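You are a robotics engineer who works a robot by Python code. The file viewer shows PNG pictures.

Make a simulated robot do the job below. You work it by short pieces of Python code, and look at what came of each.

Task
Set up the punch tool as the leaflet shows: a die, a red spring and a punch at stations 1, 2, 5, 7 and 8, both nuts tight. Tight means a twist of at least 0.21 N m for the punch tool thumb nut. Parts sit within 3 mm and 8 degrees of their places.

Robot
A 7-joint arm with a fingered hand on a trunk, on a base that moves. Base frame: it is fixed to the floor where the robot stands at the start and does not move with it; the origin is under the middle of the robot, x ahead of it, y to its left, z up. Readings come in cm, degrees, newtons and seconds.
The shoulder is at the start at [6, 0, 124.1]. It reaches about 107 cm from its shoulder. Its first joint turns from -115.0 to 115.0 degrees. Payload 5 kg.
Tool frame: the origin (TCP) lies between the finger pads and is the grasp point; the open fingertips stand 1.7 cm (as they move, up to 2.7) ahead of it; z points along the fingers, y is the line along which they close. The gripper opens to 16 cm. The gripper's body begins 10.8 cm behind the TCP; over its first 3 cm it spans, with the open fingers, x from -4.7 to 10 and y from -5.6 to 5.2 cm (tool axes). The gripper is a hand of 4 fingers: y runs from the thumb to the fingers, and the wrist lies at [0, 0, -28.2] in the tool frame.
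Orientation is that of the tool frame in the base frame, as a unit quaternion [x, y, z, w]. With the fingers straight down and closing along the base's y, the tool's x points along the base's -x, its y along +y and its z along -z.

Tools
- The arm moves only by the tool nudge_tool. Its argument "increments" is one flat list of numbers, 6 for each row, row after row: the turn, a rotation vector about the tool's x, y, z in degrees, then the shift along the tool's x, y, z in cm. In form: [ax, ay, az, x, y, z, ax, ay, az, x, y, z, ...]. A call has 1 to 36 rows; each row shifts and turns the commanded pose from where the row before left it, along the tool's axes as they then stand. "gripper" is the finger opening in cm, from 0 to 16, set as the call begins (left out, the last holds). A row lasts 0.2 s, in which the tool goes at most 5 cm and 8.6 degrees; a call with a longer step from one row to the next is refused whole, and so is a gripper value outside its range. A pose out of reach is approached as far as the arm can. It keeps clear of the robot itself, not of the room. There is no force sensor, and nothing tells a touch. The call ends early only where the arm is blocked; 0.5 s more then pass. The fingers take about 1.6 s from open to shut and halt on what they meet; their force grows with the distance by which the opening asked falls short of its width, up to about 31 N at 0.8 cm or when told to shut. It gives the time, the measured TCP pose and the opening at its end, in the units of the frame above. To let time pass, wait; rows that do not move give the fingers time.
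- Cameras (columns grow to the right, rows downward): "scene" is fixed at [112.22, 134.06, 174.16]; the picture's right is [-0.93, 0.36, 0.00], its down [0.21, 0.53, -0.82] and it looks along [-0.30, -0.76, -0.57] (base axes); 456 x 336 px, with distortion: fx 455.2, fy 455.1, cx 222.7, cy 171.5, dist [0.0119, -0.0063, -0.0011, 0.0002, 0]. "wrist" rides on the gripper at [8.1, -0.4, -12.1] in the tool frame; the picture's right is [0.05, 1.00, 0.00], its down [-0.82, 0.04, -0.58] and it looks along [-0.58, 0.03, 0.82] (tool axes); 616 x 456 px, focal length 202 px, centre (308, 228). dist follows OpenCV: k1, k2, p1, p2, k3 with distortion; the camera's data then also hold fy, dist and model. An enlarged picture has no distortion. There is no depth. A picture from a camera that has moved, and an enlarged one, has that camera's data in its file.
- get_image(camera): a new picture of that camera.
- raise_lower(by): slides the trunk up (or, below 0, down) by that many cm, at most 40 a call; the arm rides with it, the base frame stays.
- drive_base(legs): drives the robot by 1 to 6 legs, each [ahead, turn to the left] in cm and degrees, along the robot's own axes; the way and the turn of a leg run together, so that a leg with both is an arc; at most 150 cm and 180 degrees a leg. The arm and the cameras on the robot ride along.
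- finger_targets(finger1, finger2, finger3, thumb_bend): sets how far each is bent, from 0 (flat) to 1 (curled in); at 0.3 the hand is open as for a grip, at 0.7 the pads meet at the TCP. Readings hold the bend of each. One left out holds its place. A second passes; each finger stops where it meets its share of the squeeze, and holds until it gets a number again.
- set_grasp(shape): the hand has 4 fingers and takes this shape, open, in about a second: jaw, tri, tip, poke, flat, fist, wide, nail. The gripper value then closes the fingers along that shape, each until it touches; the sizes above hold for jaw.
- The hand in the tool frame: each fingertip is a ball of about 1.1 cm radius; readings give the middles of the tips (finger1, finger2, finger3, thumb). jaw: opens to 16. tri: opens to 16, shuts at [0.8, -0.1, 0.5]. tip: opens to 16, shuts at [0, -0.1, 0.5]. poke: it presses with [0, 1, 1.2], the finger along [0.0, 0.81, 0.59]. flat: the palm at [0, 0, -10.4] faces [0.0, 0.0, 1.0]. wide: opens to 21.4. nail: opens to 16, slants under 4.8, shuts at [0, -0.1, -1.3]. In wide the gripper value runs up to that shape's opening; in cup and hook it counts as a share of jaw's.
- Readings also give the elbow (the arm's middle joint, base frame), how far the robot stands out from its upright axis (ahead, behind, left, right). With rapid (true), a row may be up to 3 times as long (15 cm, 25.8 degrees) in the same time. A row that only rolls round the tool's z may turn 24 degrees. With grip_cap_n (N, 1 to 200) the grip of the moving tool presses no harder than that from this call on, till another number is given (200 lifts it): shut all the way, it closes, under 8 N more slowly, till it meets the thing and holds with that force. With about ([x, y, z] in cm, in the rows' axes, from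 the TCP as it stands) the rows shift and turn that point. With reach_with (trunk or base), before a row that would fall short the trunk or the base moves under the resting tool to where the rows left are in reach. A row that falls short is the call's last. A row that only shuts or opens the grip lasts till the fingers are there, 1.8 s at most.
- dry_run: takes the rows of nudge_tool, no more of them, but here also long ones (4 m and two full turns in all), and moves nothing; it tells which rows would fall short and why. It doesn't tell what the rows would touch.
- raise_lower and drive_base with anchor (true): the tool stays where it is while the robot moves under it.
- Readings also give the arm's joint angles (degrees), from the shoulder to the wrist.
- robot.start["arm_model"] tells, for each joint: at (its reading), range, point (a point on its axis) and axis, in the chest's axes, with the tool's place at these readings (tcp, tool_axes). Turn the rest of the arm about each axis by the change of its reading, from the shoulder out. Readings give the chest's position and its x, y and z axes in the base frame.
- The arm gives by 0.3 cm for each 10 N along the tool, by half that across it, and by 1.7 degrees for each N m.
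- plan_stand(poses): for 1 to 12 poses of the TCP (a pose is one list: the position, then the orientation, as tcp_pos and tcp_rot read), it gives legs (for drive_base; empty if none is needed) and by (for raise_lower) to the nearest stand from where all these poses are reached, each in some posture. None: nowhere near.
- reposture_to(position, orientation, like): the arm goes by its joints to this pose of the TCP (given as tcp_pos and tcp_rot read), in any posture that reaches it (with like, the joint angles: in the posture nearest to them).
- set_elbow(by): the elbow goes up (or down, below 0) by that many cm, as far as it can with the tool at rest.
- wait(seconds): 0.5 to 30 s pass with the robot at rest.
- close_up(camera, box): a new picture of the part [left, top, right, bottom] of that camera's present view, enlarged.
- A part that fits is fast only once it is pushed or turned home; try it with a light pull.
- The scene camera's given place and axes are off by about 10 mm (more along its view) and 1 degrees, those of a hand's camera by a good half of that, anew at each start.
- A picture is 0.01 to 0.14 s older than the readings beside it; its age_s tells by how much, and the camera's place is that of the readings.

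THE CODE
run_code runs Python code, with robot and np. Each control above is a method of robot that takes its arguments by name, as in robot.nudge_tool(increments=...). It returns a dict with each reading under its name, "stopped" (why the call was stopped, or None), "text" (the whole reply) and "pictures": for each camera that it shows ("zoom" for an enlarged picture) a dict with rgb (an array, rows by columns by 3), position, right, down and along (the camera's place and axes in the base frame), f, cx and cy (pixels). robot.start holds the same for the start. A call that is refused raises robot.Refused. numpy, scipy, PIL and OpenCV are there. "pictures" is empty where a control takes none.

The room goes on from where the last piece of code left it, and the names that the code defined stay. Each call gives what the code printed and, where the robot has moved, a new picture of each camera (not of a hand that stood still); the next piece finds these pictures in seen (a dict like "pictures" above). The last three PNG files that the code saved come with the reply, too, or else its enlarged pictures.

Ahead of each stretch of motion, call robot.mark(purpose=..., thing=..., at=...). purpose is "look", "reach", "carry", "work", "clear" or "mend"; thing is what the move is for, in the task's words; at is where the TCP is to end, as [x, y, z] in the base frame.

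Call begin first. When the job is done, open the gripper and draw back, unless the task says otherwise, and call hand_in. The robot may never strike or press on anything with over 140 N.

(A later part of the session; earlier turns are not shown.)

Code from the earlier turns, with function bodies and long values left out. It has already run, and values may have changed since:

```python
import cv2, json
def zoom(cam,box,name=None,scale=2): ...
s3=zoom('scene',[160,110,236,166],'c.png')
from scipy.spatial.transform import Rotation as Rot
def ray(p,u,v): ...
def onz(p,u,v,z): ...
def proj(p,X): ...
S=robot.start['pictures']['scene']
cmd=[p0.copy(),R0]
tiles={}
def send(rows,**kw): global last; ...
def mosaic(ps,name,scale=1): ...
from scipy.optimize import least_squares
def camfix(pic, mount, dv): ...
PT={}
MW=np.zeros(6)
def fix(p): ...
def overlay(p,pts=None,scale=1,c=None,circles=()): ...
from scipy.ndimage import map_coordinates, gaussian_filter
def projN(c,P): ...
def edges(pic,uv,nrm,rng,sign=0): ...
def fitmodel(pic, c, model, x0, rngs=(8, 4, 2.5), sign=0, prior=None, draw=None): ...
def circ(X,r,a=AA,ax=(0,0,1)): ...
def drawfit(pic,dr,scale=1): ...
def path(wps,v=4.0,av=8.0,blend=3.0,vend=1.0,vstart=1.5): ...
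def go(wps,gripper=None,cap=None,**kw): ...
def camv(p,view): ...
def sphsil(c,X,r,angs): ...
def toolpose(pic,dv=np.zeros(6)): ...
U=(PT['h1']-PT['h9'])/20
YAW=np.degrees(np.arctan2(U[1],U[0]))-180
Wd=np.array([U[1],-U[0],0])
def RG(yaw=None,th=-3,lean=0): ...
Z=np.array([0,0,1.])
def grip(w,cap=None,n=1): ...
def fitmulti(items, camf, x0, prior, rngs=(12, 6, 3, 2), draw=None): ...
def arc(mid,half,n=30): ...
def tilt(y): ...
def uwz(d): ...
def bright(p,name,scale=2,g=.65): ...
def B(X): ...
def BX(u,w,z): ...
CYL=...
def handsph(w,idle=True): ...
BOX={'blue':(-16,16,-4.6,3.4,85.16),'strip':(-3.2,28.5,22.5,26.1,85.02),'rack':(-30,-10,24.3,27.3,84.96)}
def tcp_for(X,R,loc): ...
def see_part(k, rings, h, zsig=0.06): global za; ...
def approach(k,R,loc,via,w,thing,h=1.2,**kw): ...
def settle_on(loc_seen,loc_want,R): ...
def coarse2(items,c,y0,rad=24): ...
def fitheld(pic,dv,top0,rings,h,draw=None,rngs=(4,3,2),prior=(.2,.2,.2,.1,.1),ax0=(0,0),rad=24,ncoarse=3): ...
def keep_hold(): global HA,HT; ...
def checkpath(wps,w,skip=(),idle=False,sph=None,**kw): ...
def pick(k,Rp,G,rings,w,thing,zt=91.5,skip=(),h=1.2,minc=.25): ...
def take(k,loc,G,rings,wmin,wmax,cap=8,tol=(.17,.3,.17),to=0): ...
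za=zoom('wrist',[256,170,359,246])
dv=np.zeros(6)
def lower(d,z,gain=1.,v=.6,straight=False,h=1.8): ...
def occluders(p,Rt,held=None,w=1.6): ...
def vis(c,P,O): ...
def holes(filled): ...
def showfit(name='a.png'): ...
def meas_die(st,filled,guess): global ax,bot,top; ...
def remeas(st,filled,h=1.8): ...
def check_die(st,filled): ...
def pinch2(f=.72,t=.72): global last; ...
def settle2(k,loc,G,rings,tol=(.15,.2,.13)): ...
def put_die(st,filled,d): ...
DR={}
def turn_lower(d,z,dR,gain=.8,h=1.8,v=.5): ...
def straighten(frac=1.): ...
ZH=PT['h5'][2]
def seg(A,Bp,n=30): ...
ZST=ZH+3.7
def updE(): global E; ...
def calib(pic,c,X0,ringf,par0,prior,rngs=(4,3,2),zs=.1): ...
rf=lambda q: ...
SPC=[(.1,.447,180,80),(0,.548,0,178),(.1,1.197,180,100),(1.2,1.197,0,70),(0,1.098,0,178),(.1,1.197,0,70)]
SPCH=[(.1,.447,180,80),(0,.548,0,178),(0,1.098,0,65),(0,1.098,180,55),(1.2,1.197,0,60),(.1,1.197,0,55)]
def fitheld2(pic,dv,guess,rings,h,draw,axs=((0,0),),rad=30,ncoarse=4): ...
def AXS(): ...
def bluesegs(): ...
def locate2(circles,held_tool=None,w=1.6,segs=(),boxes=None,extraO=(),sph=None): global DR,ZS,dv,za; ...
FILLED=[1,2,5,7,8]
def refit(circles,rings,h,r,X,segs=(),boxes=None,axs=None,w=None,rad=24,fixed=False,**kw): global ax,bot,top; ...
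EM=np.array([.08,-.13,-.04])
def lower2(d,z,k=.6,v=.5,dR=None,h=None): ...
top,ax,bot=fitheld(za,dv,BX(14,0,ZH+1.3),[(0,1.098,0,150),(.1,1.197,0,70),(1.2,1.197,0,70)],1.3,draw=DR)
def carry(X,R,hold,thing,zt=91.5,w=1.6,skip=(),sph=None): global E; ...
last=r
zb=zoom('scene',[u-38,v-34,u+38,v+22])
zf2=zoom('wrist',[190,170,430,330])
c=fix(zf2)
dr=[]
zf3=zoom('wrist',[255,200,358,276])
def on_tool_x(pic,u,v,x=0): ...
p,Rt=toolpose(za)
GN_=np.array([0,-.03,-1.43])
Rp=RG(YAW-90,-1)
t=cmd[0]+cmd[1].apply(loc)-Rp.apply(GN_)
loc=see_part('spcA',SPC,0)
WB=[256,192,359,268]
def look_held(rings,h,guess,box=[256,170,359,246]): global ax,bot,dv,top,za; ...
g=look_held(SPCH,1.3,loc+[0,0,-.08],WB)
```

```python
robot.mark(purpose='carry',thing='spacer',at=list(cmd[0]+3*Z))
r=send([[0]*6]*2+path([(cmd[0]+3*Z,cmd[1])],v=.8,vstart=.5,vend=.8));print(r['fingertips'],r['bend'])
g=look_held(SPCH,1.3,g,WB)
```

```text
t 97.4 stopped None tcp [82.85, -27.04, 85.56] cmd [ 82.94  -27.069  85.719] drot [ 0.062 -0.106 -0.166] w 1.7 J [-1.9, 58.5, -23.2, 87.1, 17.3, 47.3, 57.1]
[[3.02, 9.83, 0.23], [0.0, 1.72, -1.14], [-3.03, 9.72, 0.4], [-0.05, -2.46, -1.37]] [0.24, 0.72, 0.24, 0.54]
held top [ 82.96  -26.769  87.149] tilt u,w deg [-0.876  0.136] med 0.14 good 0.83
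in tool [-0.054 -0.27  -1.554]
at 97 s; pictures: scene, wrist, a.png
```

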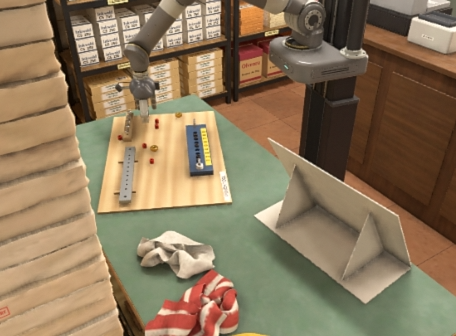

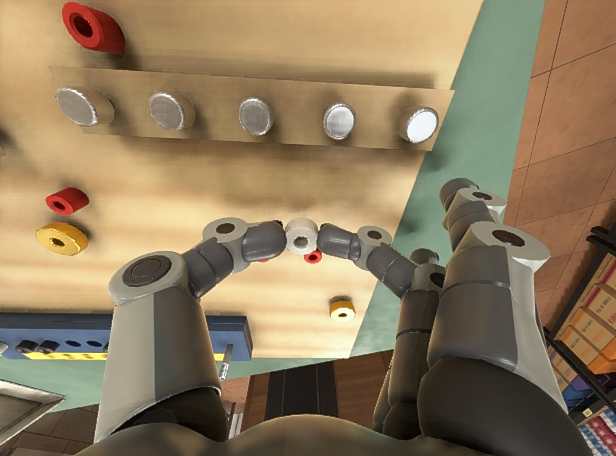

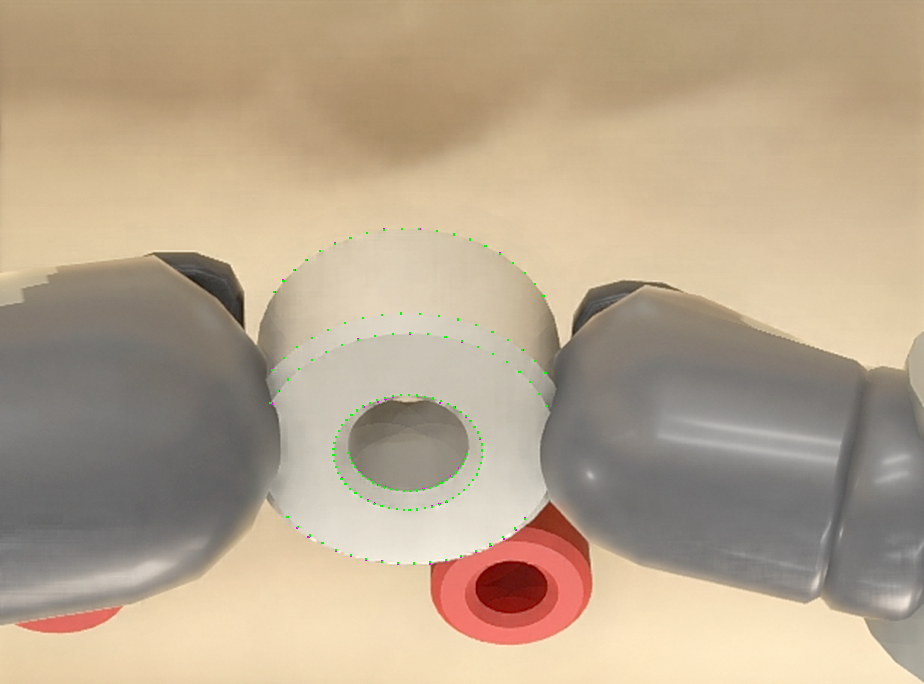

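```python
CYL.pop('spcA');SHAPE='nail';_hs=handsph
def handsph(w,idle=True):
    if SHAPE!='nail': return _hs(w,idle)
    h=w/2;S_=[]
    def sg(a,b,ra,rb,n=4): S_.extend([(np.array(a)+(np.array(b)-a)*t,ra+(rb-ra)*t) for t in np.linspace(0,1,n)])
    sg([0,h+1.0,-1.17],[0,h+3.9,-1.8],1.08,1.3);sg([0,h+3.9,-1.8],[0,h*.6+6.6,-5.3],1.3,1.4)
    sg([0,-h-1.2,-1.38],[0,-h-3.8,-1.5],1.26,1.5);sg([0,-h-3.8,-1.5],[0,-h*.6-6.4,-5.4],1.5,1.8)
    for x in(-3,3):
        sg([x,12.45,-1.5],[x,10.3,-3.6],1.1,1.3,2)
        if idle: sg([x,11.3,-.5],[x,9.4,.45],1.1,1.1,3);sg([x,9.4,.45],[x,8.7,-2.4],1.1,1.3,3)
    return S_
r=carry(PT['studR']+0.7*Z,RG(YAW,-1),HT-1.3*HA,'spacer',zt=90.8,w=2.2,skip=('studR',))
BOX3=(WB,[225,85,385,204],[215,150,395,283],[235,0,385,111])
d=refit(holes(FILLED),SPCH,1.3,1.2,PT['studR'],bluesegs(),BOX3,AXS(),rad=30)
```

```text
path clearance (3.25, 'sp2', 0) every row is in reach
t 101.1 stopped None tcp [67.39, -13.65, 89.42] cmd [ 67.226 -13.687  89.348] drot [ 0.015 -0.034 -0.03 ] w 1.7 J [1.9, 35.7, -1.4, 124.5, -3.4, 21.8, 3.2]
locate [ 0.087 -0.017  0.02 ] [ 0.119 -0.067 -0.116] med 0.14 good 0.99 n 11 tool-cmd [ 0.175 -0.072 -0.05 ]
held top [ 67.101 -13.74   90.84 ] tilt u,w deg [-0.242  0.632] med 0.10 good 0.85
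top in tool [-0.058 -0.27  -1.547] bottom - place (u,w,z) [0.079 0.078 0.683]
at 101 s; pictures: scene, wrist, a.png
```

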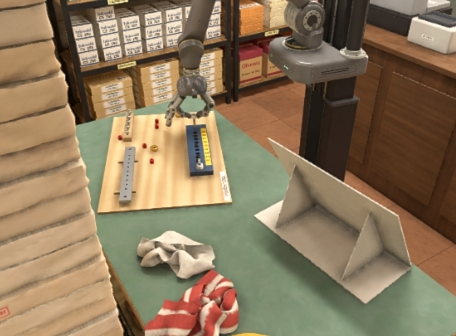

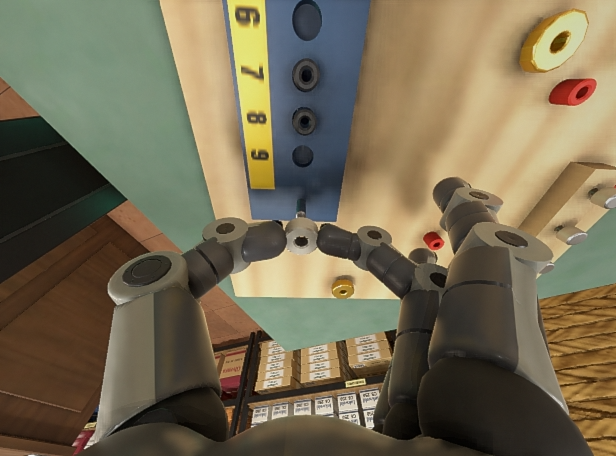

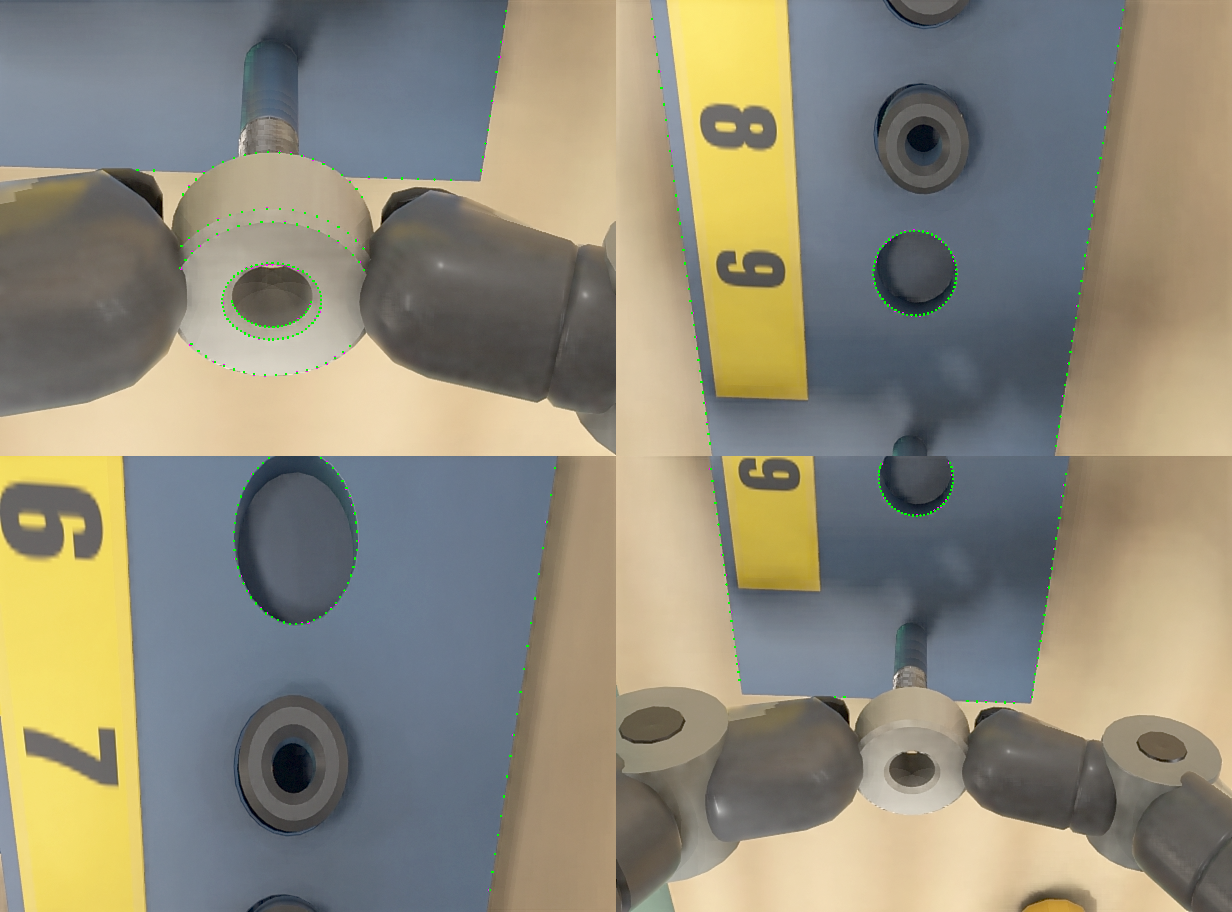

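```python
err=toolpose(za,dv)[0]-cmd[0];t=cmd[0]-d+.4*(err-EM)
go([(t+.3*Z,cmd[1]),(t-.9*Z,cmd[1])],v=.45,vstart=.4,vend=.4,blend=.1)
d=refit(holes(FILLED),SPCH,1.3,1.2,PT['studR'],bluesegs(),BOX3,rad=14)
if d[2]<-.65 and np.hypot(*d[:2])<.15:
    lower2(d,-3.45,k=0,v=1.0)
    robot.mark(purpose='clear',thing='spacer',at=list(cmd[0]));grip(3.7,n=3)
    p,Rt=locate2(holes(FILLED),None,3.7,bluesegs(),BOX3)
    top,ax,bot=fitheld(za,dv,BX(-14,0,ZH+1.3),[(0,1.098,0,150),(.1,1.197,0,70),(1.2,1.197,0,70)],1.3,draw=DR);print('spacer foot',B(bot),ZH);showfit('b.png')
    CYL['sR']=[BX(-14,0,ZH+1.3),1.2]
```

```text
t 102.2 stopped None tcp [67.3, -13.56, 87.71] cmd [ 67.169 -13.721  87.761] drot [ 0.015 -0.035  0.13 ] w 1.7 J [1.9, 37.9, -1.2, 124.3, -2.7, 19.6, 3.9]
locate [ 0.086 -0.056  0.015] [ 0.035  0.041 -0.073] med 0.16 good 1.00 n 9 tool-cmd [ 0.084 -0.033  0.055]
held top [ 66.959 -13.734  89.363] tilt u,w deg [0.748 0.489] med 0.12 good 0.88
top in tool [-0.057 -0.265 -1.552] bottom - place (u,w,z) [ 0.026 -0.057 -0.794]
t 103.2 stopped None tcp [67.32, -13.66, 85.05] cmd [ 67.217 -13.761  85.105] drot [ 0.106  0.036 -0.03 ] w 1.7 J [2.3, 42.0, -1.0, 123.1, -1.9, 16.2, 4.5]
t 105.1 stopped None tcp [67.32, -13.66, 85.07] cmd [ 67.217 -13.761  85.105] drot [-0.055  0.056  0.131] w 3.71 J [2.3, 42.0, -1.0, 123.1, -1.8, 16.2, 4.5]
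[[2.99, 12.43, -1.51], [-0.06, 2.87, -1.16], [-3.03, 12.28, -1.35], [0.01, -3.16, -1.36]] [0.01, 0.65, 0.02, 0.5]
locate [ 0.045 -0.024  0.019] [ 0.029 -0.005 -0.019] med 0.16 good 0.99 n 11 tool-cmd [ 0.142 -0.064 -0.082]
held top [ 67.057 -13.759  86.533] tilt u,w deg [ 0.194 -0.029] med 0.18 good 0.83
spacer foot [-13.96    0.055  85.233] 85.15714285480178
at 105 s; pictures: scene, wrist, a.png, b.png
```

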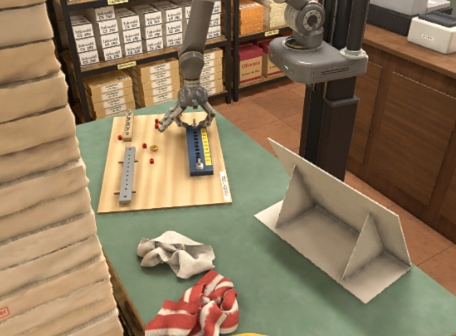

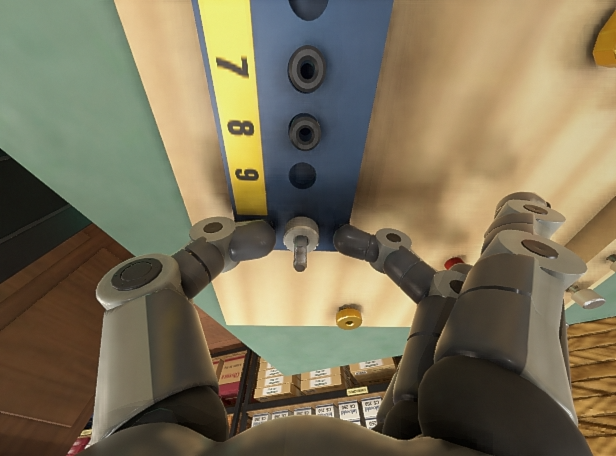

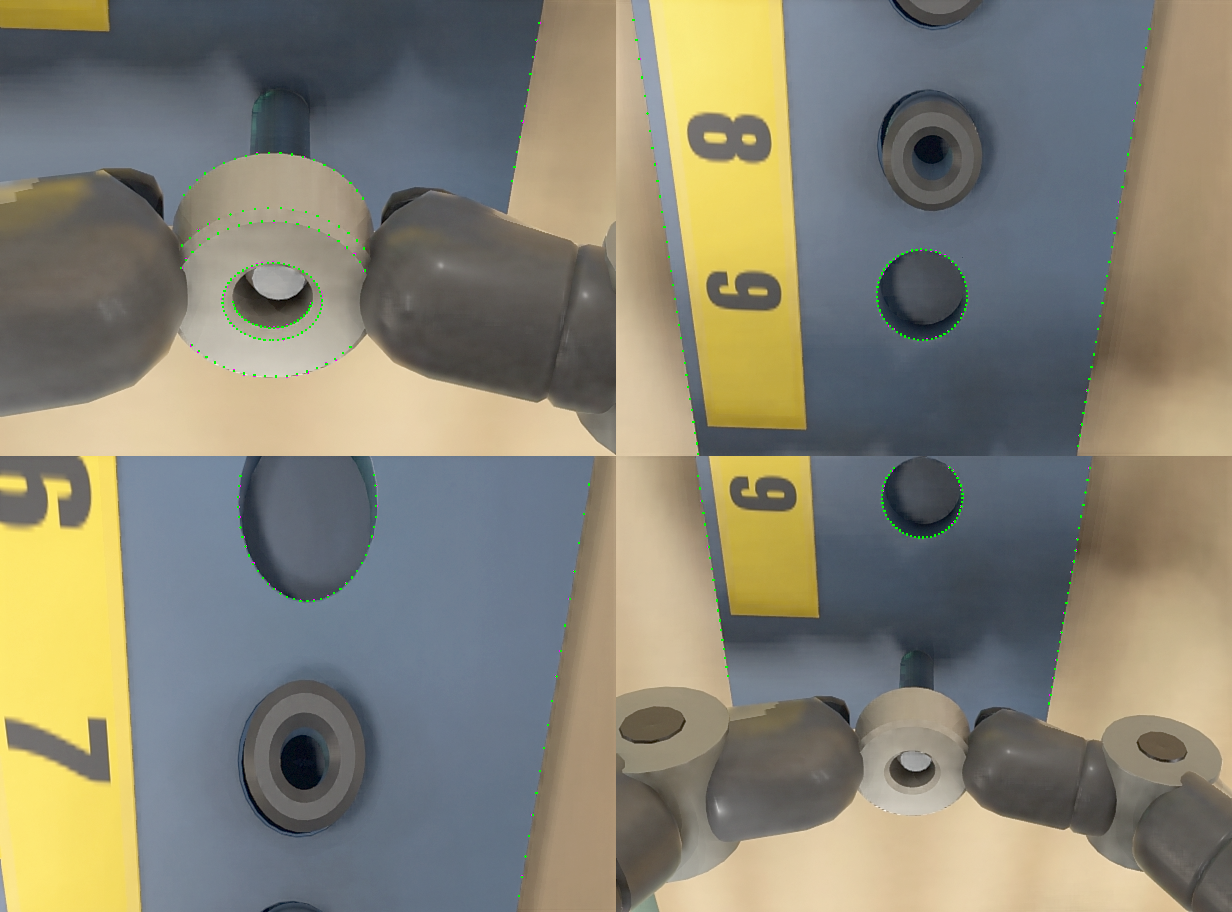

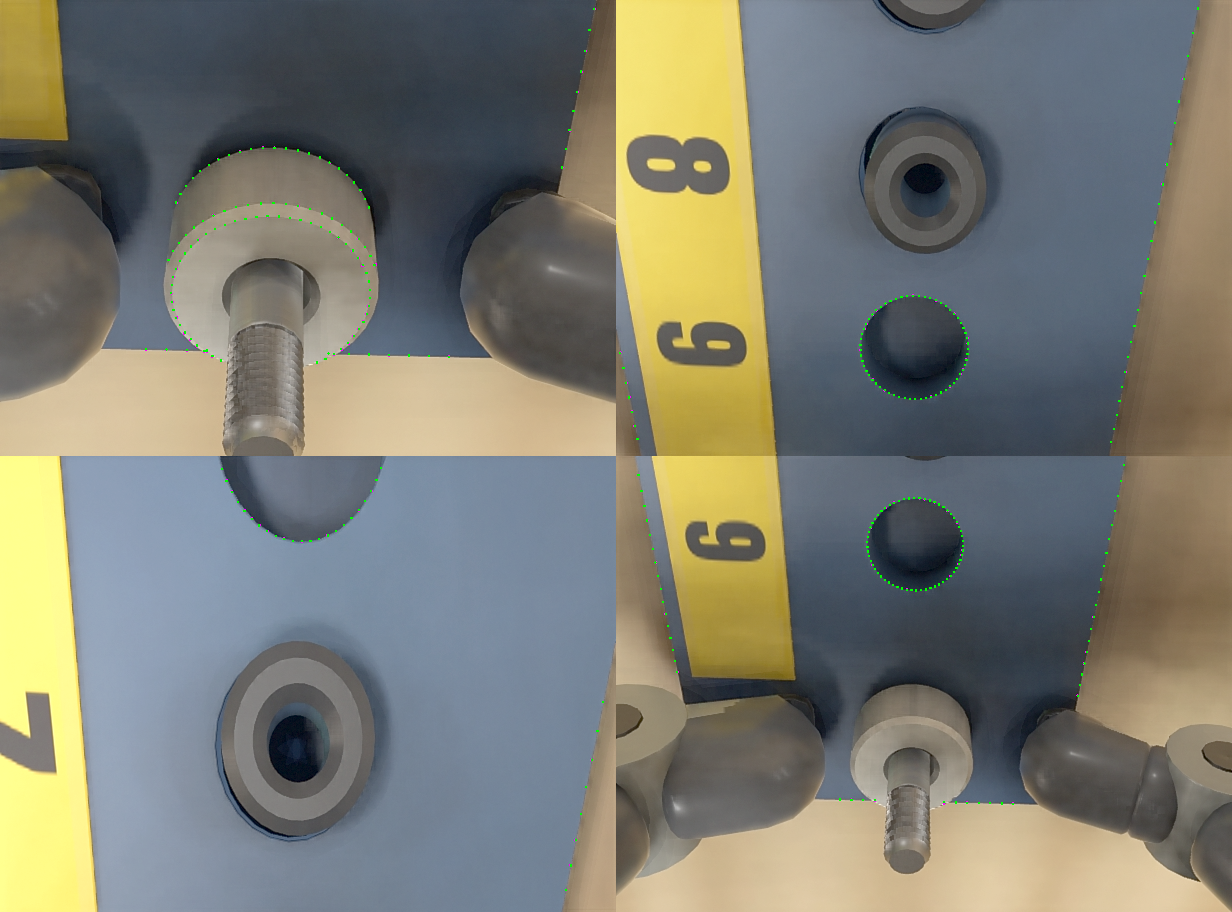

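```python
E=EM.copy();Rs=RG(YAW,-3)
tgt=tcp_for(PT['g5'],Rs,[0,0,0]);print(tgt)
robot.mark(purpose='reach',thing='steel strip',at=list(tgt))
up=cmd[0].copy();up[2]=90.8
wps=[(up,cmd[1]),(tgt+6*Z,Rs)];checkpath(wps,3.7,skip=('studR','sR','blue'))
r=go(wps,vend=1.5)
r=robot.set_grasp(shape='jaw');last=r;SHAPE='jaw'
r=go([(tgt+2.2*Z,Rs)],gripper=5.6,v=.6,vstart=.4,vend=.6);print(r['fingertips'])
SB=([256,170,359,246],[225,70,385,189],[256,250,359,326],[235,0,385,111])
ZS=[zoom('wrist',b) for b in SB];mosaic([overlay(z) for z in ZS],'a.png')
```

```text
[97.291  5.777 85.058]
path clearance (2.71, 'sp2', 0) every row is in reach
t 108.0 stopped None tcp [97.14, 5.94, 90.89] cmd [97.291  5.777 91.058] drot [ 0.276 -0.217  0.125] w 3.68 J [-16.8, 68.0, -5.5, 51.4, -14.6, 68.6, 7.7]
t 110.8 stopped None tcp [97.32, 5.79, 87.18] cmd [97.291  5.777 87.258] drot [ 0.274 -0.22   0.216] w 6.09 J [-16.4, 71.7, -5.2, 49.8, -13.8, 65.9, 8.5]
[[2.95, 3.96, 0.67], [-0.03, 3.88, 0.64], [-3.06, 3.82, 0.6], [-0.04, -4.49, 0.47]]
at 111 s; pictures: scene, wrist, a.png
```

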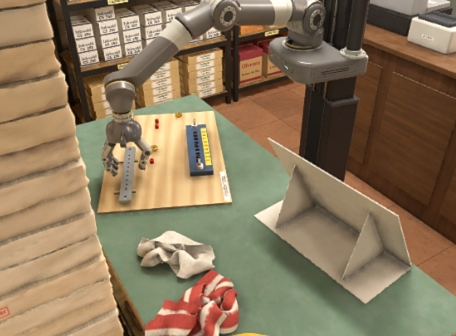

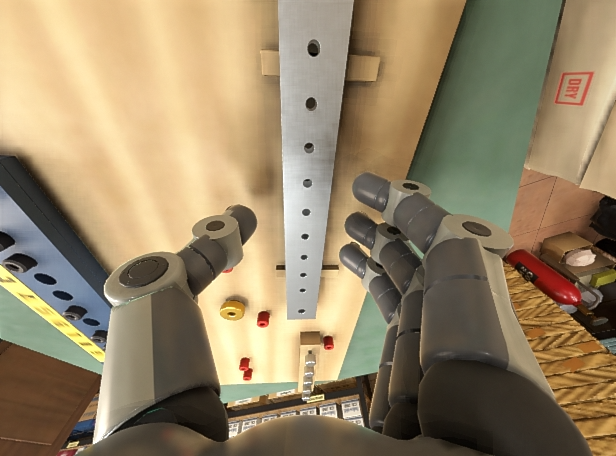

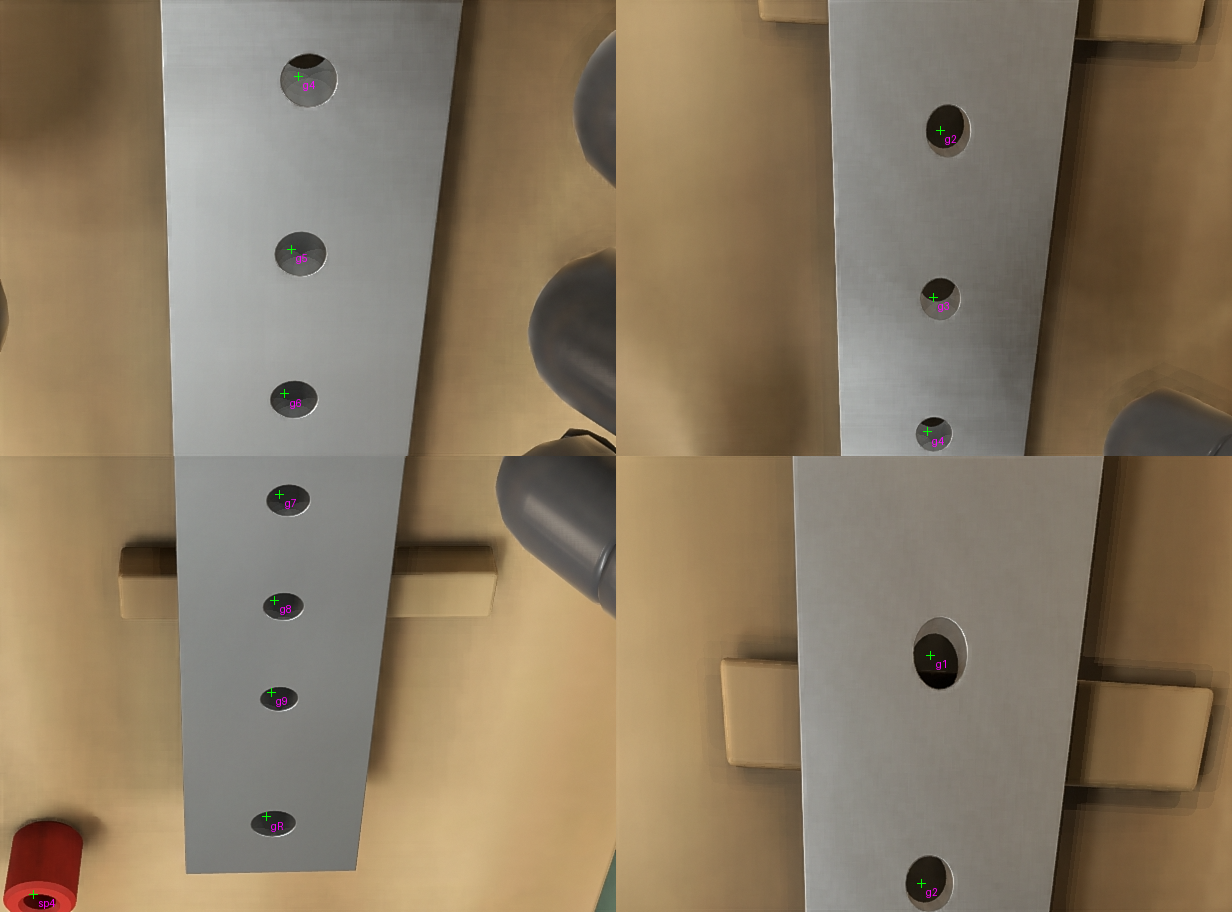

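```python
RB=Rot.from_matrix(np.array([U,-Wd,Z]).T)   # strip axes when it lies along the row
def fitstrip(pics,dv,X0,R0_,O,par=(.335,.445,1.8,15.8),free=False,rngs=(16,8,4,2.5),draw=None,prior=(.3,.3,.3,.02,.02,.02)):
    c=camfix(pics[0],MW,dv);items=[]
    inb=lambda pic,P:(lambda uv:(uv[:,0]>6)&(uv[:,0]<610)&(uv[:,1]>6)&(uv[:,1]<450)&((P-c['position'])@c['along']>2))(projN(camfix(pic,MW,dv),P))
    feats=[(lambda q,a=a:circ([a,0,0],q[0] if abs(a)<11 else q[1])) for a in list(np.arange(-10,10.1,2.5))+[-14,14]]
    feats+=[(lambda q,s=s:seg([-15.5,s*q[2],0],[15.5,s*q[2],0],100)) for s in(-1,1)]+[lambda q:seg([-q[3],-1.6,0],[-q[3],1.6,0],20)]
    def mk(f,m):
        def g(y,c):
            P,T=f(y[6:]);R=Rot.from_rotvec(y[3:6])*R0_;return y[:3]+R.apply(P[m]),R.apply(T[m])
        return g
    for f in feats:
        P=X0+R0_.apply(f(par)[0]);m0=vis(c,P,O)
        for pic in pics:
            m=m0&inb(pic,P)
            if m.sum()>8: items.append((pic,mk(f,m),0))
    cams={id(p):camfix(p,MW,dv) for p in pics}
    y,e,q=fitmulti(items,lambda p,x:cams[id(p)],np.r_[X0,0,0,0,par],np.r_[prior,[.05 if free else 1e-5]*4],rngs=rngs,draw=draw)
    R=Rot.from_rotvec(y[3:6])*R0_;print('strip',B(y[:3]),'roll,pitch,yaw',np.degrees((RB.inv()*R).as_rotvec()),y[6:] if free else '','med %.2f good %.2f n %d'%(e,q,len(items)));return y[:3],R,y[6:]
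def jawsph(w):
    S_=[(l,r) for l,r in _hs(w,False) if l[0]==0];return S_+[(l+[x,0,0],r) for l,r in S_ if l[1]>0 for x in(-3,3)]
p,Rt=toolpose(ZS[0]);DR={};O=[(p+Rt.apply(l),r+.2) for l,r in jawsph(6)]
Xg,Rg,SP=fitstrip(ZS,np.zeros(6),PT['g5']+.1*Wd-.05*U,RB,O,free=True,draw=DR);showfit()
print('in tool',Rt.inv().apply(Xg-p),np.degrees((Rt.inv()*Rg*RB.inv()*Rs).as_rotvec()))
c=fix(ZS[1]);print('thickness',fitmodel(ZS[1],c,lambda y:circ(Xg+Rg.apply([5,0,-y[0]]),SP[0],arc(180,50)),[1.2],rngs=(6,3,2)),fitmodel(ZS[0],fix(ZS[0]),lambda y:circ(Xg+Rg.apply([2.5,0,-y[0]]),SP[0],arc(180,30)),[1.2],rngs=(8,3,2)))
```

```text
strip [12.634 24.439 85.145] roll,pitch,yaw [-0.108  0.067  0.005] [ 0.345  0.447  1.794 15.812] med 0.21 good 1.00 n 21
in tool [0.012 0.002 2.202] [-0.211  0.13  -0.164]
thickness (array([1.221]), 0.07922561140476465, 1.0) (array([1.195]), 0.11307260749206349, 1.0)
at 111 s; pictures: a.png
```

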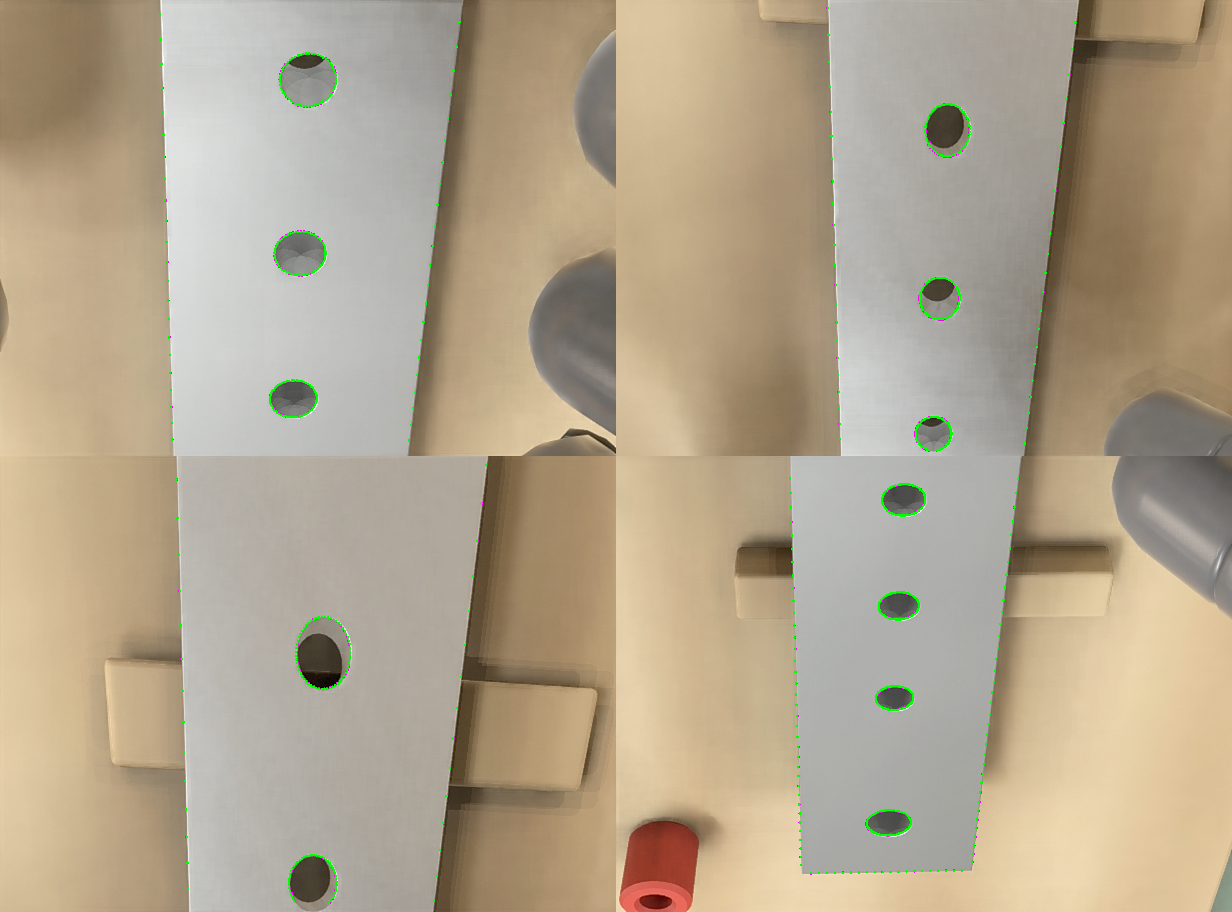

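```python
SP=(.345,.447,1.795,15.81)
go([(cmd[0]-2.17*Z,cmd[1])],v=.8,vstart=.6,vend=.5)
r=grip(0,200,n=3)
def see_strip(w=3.4,X0=None,R0_=None,dv_=None):
    global ZS,DR,ST,SR
    ZS=[zoom('wrist',b) for b in SB];dv0=np.zeros(6) if dv_ is None else dv_;p,Rt=toolpose(ZS[0],dv0);DR={};O=[(p+Rt.apply(l),r+.25) for l,r in jawsph(w)]
    X,R,_=fitstrip(ZS,dv0,p+Rt.apply(ST),Rt*SR,O,SP,draw=DR,rngs=(20,10,5,2.5));ST=Rt.inv().apply(X-p);SR=Rt.inv()*R;print('in tool',ST);return X,R
ST=np.array([0,0,0.]);SR=Rs.inv()*RB
see_strip();showfit()
```

```text
t 111.8 stopped None tcp [97.24, 5.84, 85.05] cmd [97.291  5.777 85.088] drot [ 0.022 -0.264  0.054] w 5.61 J [-16.4, 74.1, -5.0, 48.5, -13.4, 64.6, 9.1]
t 113.4 stopped None tcp [97.22, 5.82, 85.04] cmd [97.291  5.777 85.088] drot [ 0.043 -0.103  0.058] w 3.19 J [-16.4, 74.0, -5.0, 48.7, -13.4, 64.4, 9.2]
[[3.03, 2.59, 0.61], [-0.01, 2.57, 0.58], [-2.98, 2.68, 0.61], [0.02, -2.69, 0.48]] [0.62, 0.62, 0.62, 0.62]
strip [12.709 24.226 85.215] roll,pitch,yaw [-0.085  0.019  0.292]  med 0.22 good 0.95 n 18
in tool [-0.048  0.039  0.014]
at 113 s; pictures: scene, wrist, a.png
```

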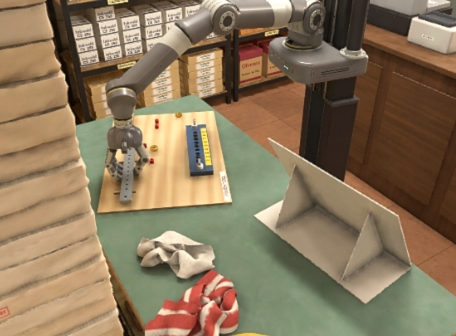

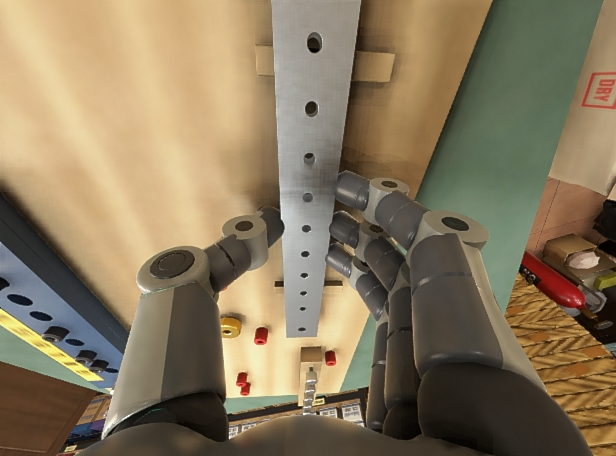

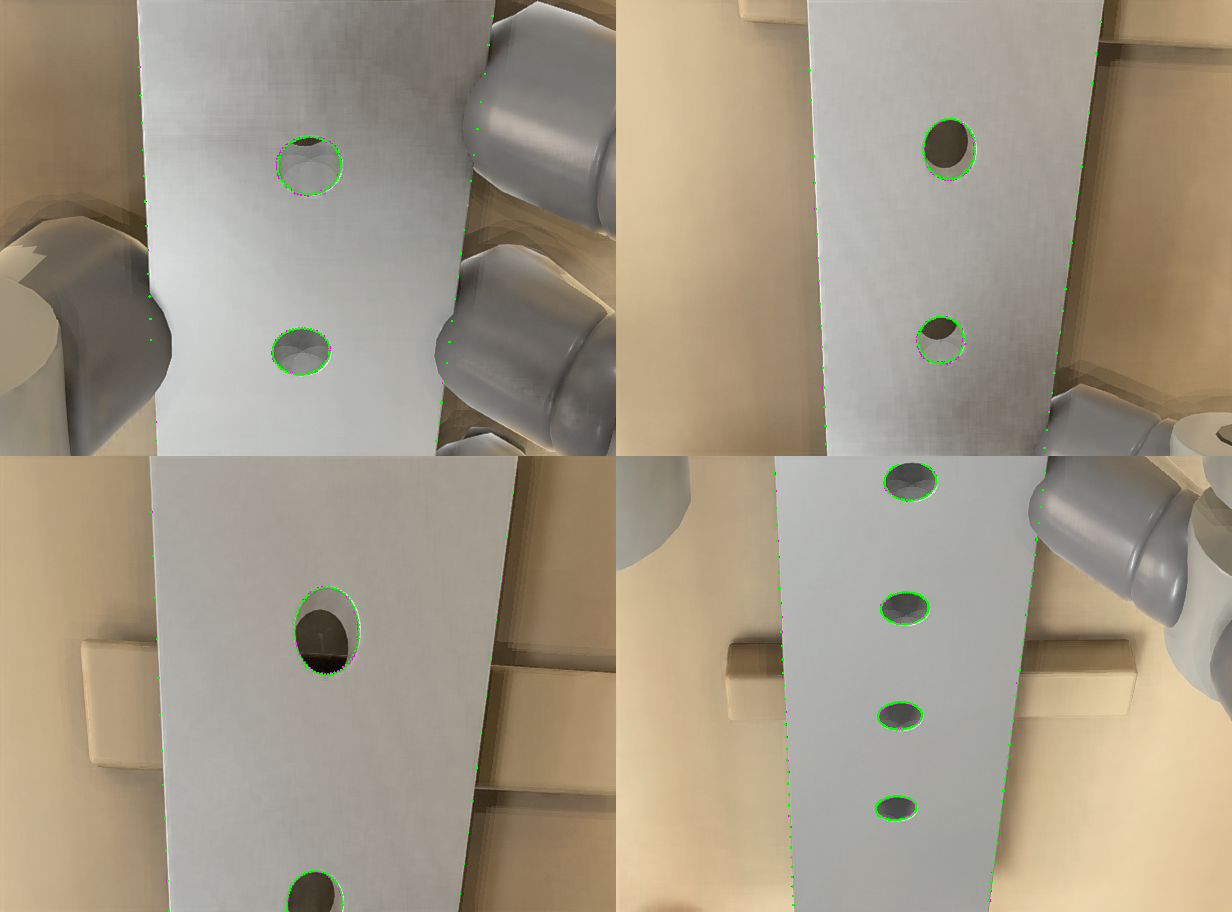

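```python
robot.mark(purpose='carry',thing='steel strip',at=list(cmd[0]+1.8*Z))
r=go([(cmd[0]+1.8*Z,cmd[1])],v=.7,vstart=.4,vend=.7);print(r['fingertips'])
see_strip();showfit()
```

```text
t 114.4 stopped None tcp [97.2, 5.95, 86.77] cmd [97.291  5.777 86.888] drot [ 0.206 -0.126  0.127] w 3.19 J [-16.5, 72.1, -5.2, 49.7, -13.6, 65.5, 8.7]
[[3.03, 2.59, 0.61], [-0.01, 2.57, 0.58], [-3.07, 2.59, 0.63], [0.02, -2.69, 0.48]]
strip [12.772 24.191 86.824] roll,pitch,yaw [0.346 0.13  0.189]  med 0.25 good 0.94 n 18
in tool [-0.044  0.041  0.021]
at 114 s; pictures: scene, wrist, a.png
```

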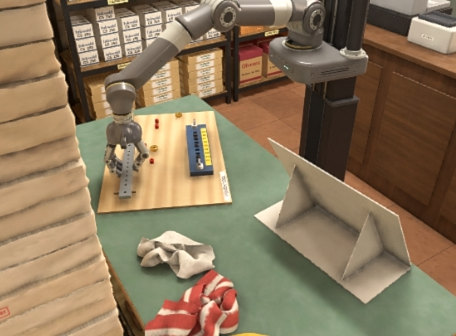

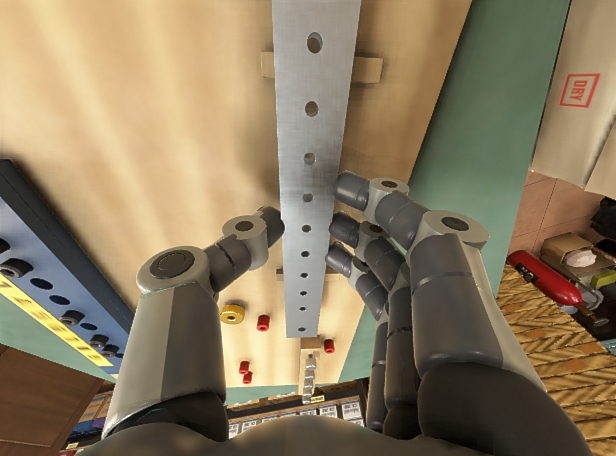

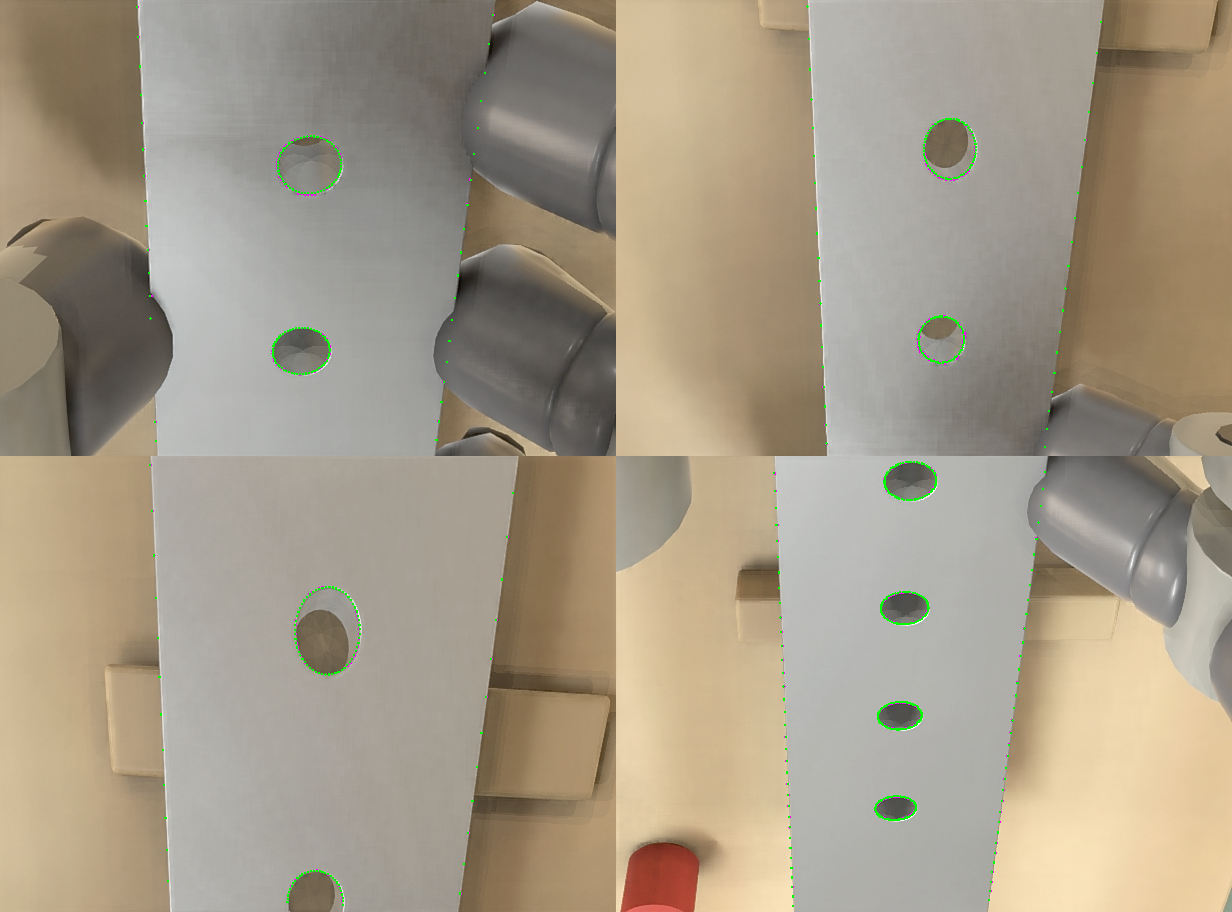

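```python
def fitmulti(items,camf,x0,prior,rngs=(12,6,3,2),draw=None):
    x=np.array(x0,float);x0=x.copy()
    for rng in rngs:
        D=[]
        for pic,model,sign in items:
            c=camf(pic,x);P,T=model(x,c);uv=projN(c,P);t=projN(c,P+T*1e-3)-uv;t/=np.linalg.norm(t,axis=1)[:,None];n=np.c_[t[:,1],-t[:,0]]
            if abs(sign)==1: n*=np.sign(((uv-uv.mean(0))*n).sum(1))[:,None]
            e,ok=edges(pic,uv,n,rng,int(np.sign(sign)));D.append((e,n,ok))
        def f(y):
            cs={};o=[]
            for (pic,model,sign),(e,n,ok) in zip(items,D):
                if id(pic) not in cs: cs[id(pic)]=camf(pic,y)
                c=cs[id(pic)];o.append(((projN(c,model(y,c)[0])-e)*n).sum(1)[ok])
            return np.concatenate(o)
        fs=max(.5,rng/6)
        def g(y):
            r=f(y);return np.r_[np.sign(r)*fs*np.sqrt(np.log1p((r/fs)**2)),(y-x0)/prior]
        x=least_squares(g,x,x_scale=prior).x
    rr=np.abs(f(x));ntot=sum(len(d[2]) for d in D)
    if draw is not None:
        for (pic,model,sign),(e,n,ok) in zip(items,D):
            c=camf(pic,x);draw.setdefault(id(pic),[]).append((projN(c,model(x,c)[0]),e[ok]))
    return x,float(np.median(rr)),float((rr<1).sum()/ntot)
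def digit_pts(pic,c,z):
    g=cv2.GaussianBlur(np.array(pic['rgb'][:,:,0]),(0,0),1.2);ed=cv2.Canny(g,40,90);v,u=np.nonzero(ed);gf=gaussian_filter(pic['rgb'][:,:,0].astype(float),1.5)
    n=np.c_[np.gradient(gf,axis=1)[v,u],np.gradient(gf,axis=0)[v,u]];n/=np.linalg.norm(n,axis=1)[:,None]+1e-9
    uv,ok=edges(pic,np.c_[u,v].astype(float),n,2,1);t=np.c_[-n[:,1],n[:,0]]
    P=np.array([onz(c,a,b,z) for a,b in uv]);T=np.array([onz(c,a,b,z) for a,b in uv+t])-P;T/=np.linalg.norm(T,axis=1)[:,None]
    b=np.array([B(x) for x in P]);m=ok&(np.abs(b[:,1]+3.3)<.85)&(np.abs(b[:,0])<11);return P[m],T[m]
src=[(tiles['w2'][0],'w2'),(tiles['w2'][1],'w2')]
for dz in(0,.03,.06,.1):
    PP=[digit_pts(t,camv(t,v),ZH+dz) for t,v in src];DP=np.vstack([a for a,b in PP])[::3];DT=np.vstack([b for a,b in PP])[::3];o=[]
    for t,v in((tiles['w0'][1],'w0'),(s3,'s')):
        c=camv(t,v);y,e,q=fitmulti([(t,lambda y,c:(DP+[y[0],y[1],0],DT),2)],lambda p,x:c,[0,0],np.array([.3,.3]),rngs=(4,3,2));o.append((uwz(np.r_[y,0])[:2],round(e,2),round(q,2)))
    print(dz,len(DP),o)
def strip_target(zbot):
    Rt=RB*SR.inv();return BX(0,0,zbot+1.2)-Rt.apply(ST),Rt
t,Rt=strip_target(ZST+.75);t=t-EM
robot.mark(purpose='carry',thing='steel strip',at=list(t))
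up=cmd[0].copy();up[2]=92
r=go([(up,cmd[1]),(np.r_[t[:2],92],Rt),(t,Rt)],v=3,vstart=.7,vend=.5,blend=2.5);BOX.pop('strip')
```

```text
0 592 [(array([0.057, 0.01 ]), 0.1, 0.92), (array([-0.14 , -0.054]), 0.18, 0.99)]
0.03 592 [(array([0.038, 0.005]), 0.1, 0.92), (array([-0.093, -0.035]), 0.17, 0.99)]
0.06 592 [(array([0.019, 0.   ]), 0.1, 0.92), (array([-0.046, -0.015]), 0.17, 0.99)]
0.1 592 [(array([-0.006, -0.006]), 0.1, 0.92), (array([0.018, 0.011]), 0.17, 0.99)]
t 117.4 stopped None tcp [70.46, 0.22, 90.8] cmd [70.504 -0.08  90.866] drot [ 0.193 -0.032 -0.238] w 3.18 J [-18.7, 36.3, -4.4, 118.9, -3.5, 25.8, 19.7]
at 117 s; pictures: scene, wrist
```

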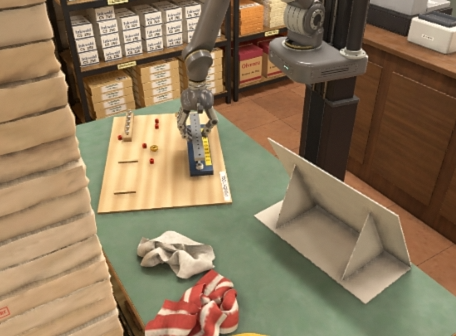

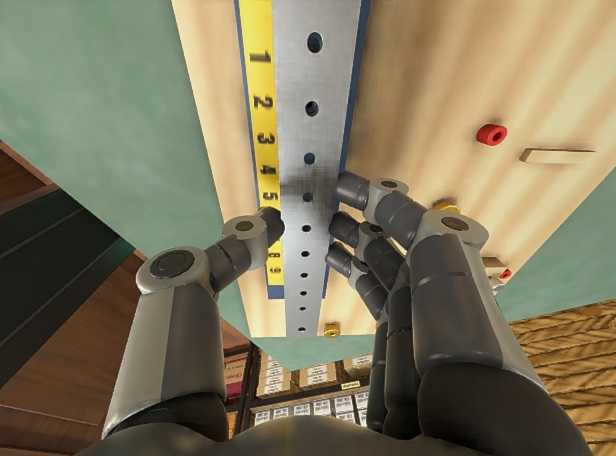

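```python
PP=[digit_pts(t,camv(t,v),ZH+.09) for t,v in src];DP=np.vstack([a for a,b in PP])[::4];DT=np.vstack([b for a,b in PP])[::4]
def strip_occ(c,P,X,R,m=.25):
    o=R.inv().apply(c['position']-X);Q=R.inv().apply(P-X);hid=np.zeros(len(P),bool)
    for z in(0,-.6,-1.2):
        s=(z-o[2])/(Q[:,2]-o[2]);H=o+(Q-o)*s[:,None];hid|=(np.abs(H[:,0])<15.8+m)&(np.abs(H[:,1])<1.8+m)&(s<1)
    return hid
SB=([246,160,369,251],[225,70,385,189],[250,250,353,326],[225,0,385,119])
def locate_base(ZS,O,X,R):
    global DR
    c=fix(ZS[0]);items=[];inb=lambda pic,P:(lambda uv:(uv[:,0]>8)&(uv[:,0]<608)&(uv[:,1]>8)&(uv[:,1]<448)&((P-c['position'])@c['along']>2))(projN(fix(pic),P))
    for P,T,sg in [(*seg(A,Bp,int(np.linalg.norm(A-Bp)/.15)),0) for A,Bp in bluesegs()]+[(DP,DT,2)]:
        m0=vis(c,P,O)&~strip_occ(c,P,X,R)
        for pic in ZS:
            m=m0&inb(pic,P)
            if m.sum()>5: items.append((pic,(lambda x,c,P=P[m],T=T[m]:(P,T)),sg))
    best=None
    for rngs,x00 in (((14,8,4,2.5),np.r_[0,0,0,0,-.06,-.06]),((22,12,6,3,2.5),np.zeros(6)),((8,4,2.5),np.r_[0,0,0,0,-.1,-.1])):
        dr={};x,e,q=fitmulti(items,lambda p,x:camfix(p,MW,x),x00,np.array([.002]*3+[.2]*3),rngs=rngs,draw=dr)
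        if best is None or q>best[2]: best=(x,e,q,dr)
        if q>.8: break
    print('locate',np.degrees(best[0][:3]),best[0][3:],'med %.2f good %.2f'%best[1:3]);DR=best[3];return best[0]
def meas_strip(w=3.4):
    global ZS,dv,ST,SR,za,zb
    ZS=[zoom('wrist',b) for b in SB];za=ZS[0];p,Rt=toolpose(za);O=[(p+Rt.apply(l),r+.4) for l,r in jawsph(w)]
    dv=locate_base(ZS,O,p+Rt.apply(ST),Rt*SR);p,Rt=toolpose(za,dv);print('tool-cmd',p-cmd[0],np.degrees((Rt*cmd[1].inv()).as_rotvec()))
    X,R,_=fitstrip(ZS,dv,p+Rt.apply(ST),Rt*SR,O,SP,draw=DR,rngs=(10,5,2.5));ST=Rt.inv().apply(X-p);SR=Rt.inv()*R
    eL=X+R.apply([14,0,-1.2])-PT['studL'];eR=X+R.apply([-14,0,-1.2])-PT['studR'];print('in tool',ST,'L',uwz(eL),'R',uwz(eR));showfit()
    u,v=proj(fix(S),PT['studL']);zb=zoom('scene',[u-20,v-16,u+20,v+13]);bright(overlay(zb,{},2,circles=[(X+R.apply([14,0,0]),.447),(X+R.apply([10,0,0]),.345)]),'b.png',1)
    return X,R,eL,eR
X,R,eL,eR=meas_strip()
```

```text
locate [ 0.059 -0.118 -0.062] [ 0.127 -0.124  0.017] med 0.20 good 0.90
tool-cmd [ 0.002  0.108 -0.183] [0.052 0.161 0.192]
strip [ 0.212 -0.136 90.655] roll,pitch,yaw [ 0.245 -0.024  0.176]  med 0.21 good 0.98 n 19
in tool [-0.042  0.041  0.03 ] L [ 0.213 -0.184  0.604] R [ 0.213 -0.098  0.592]
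at 117 s; pictures: a.png, b.png
```

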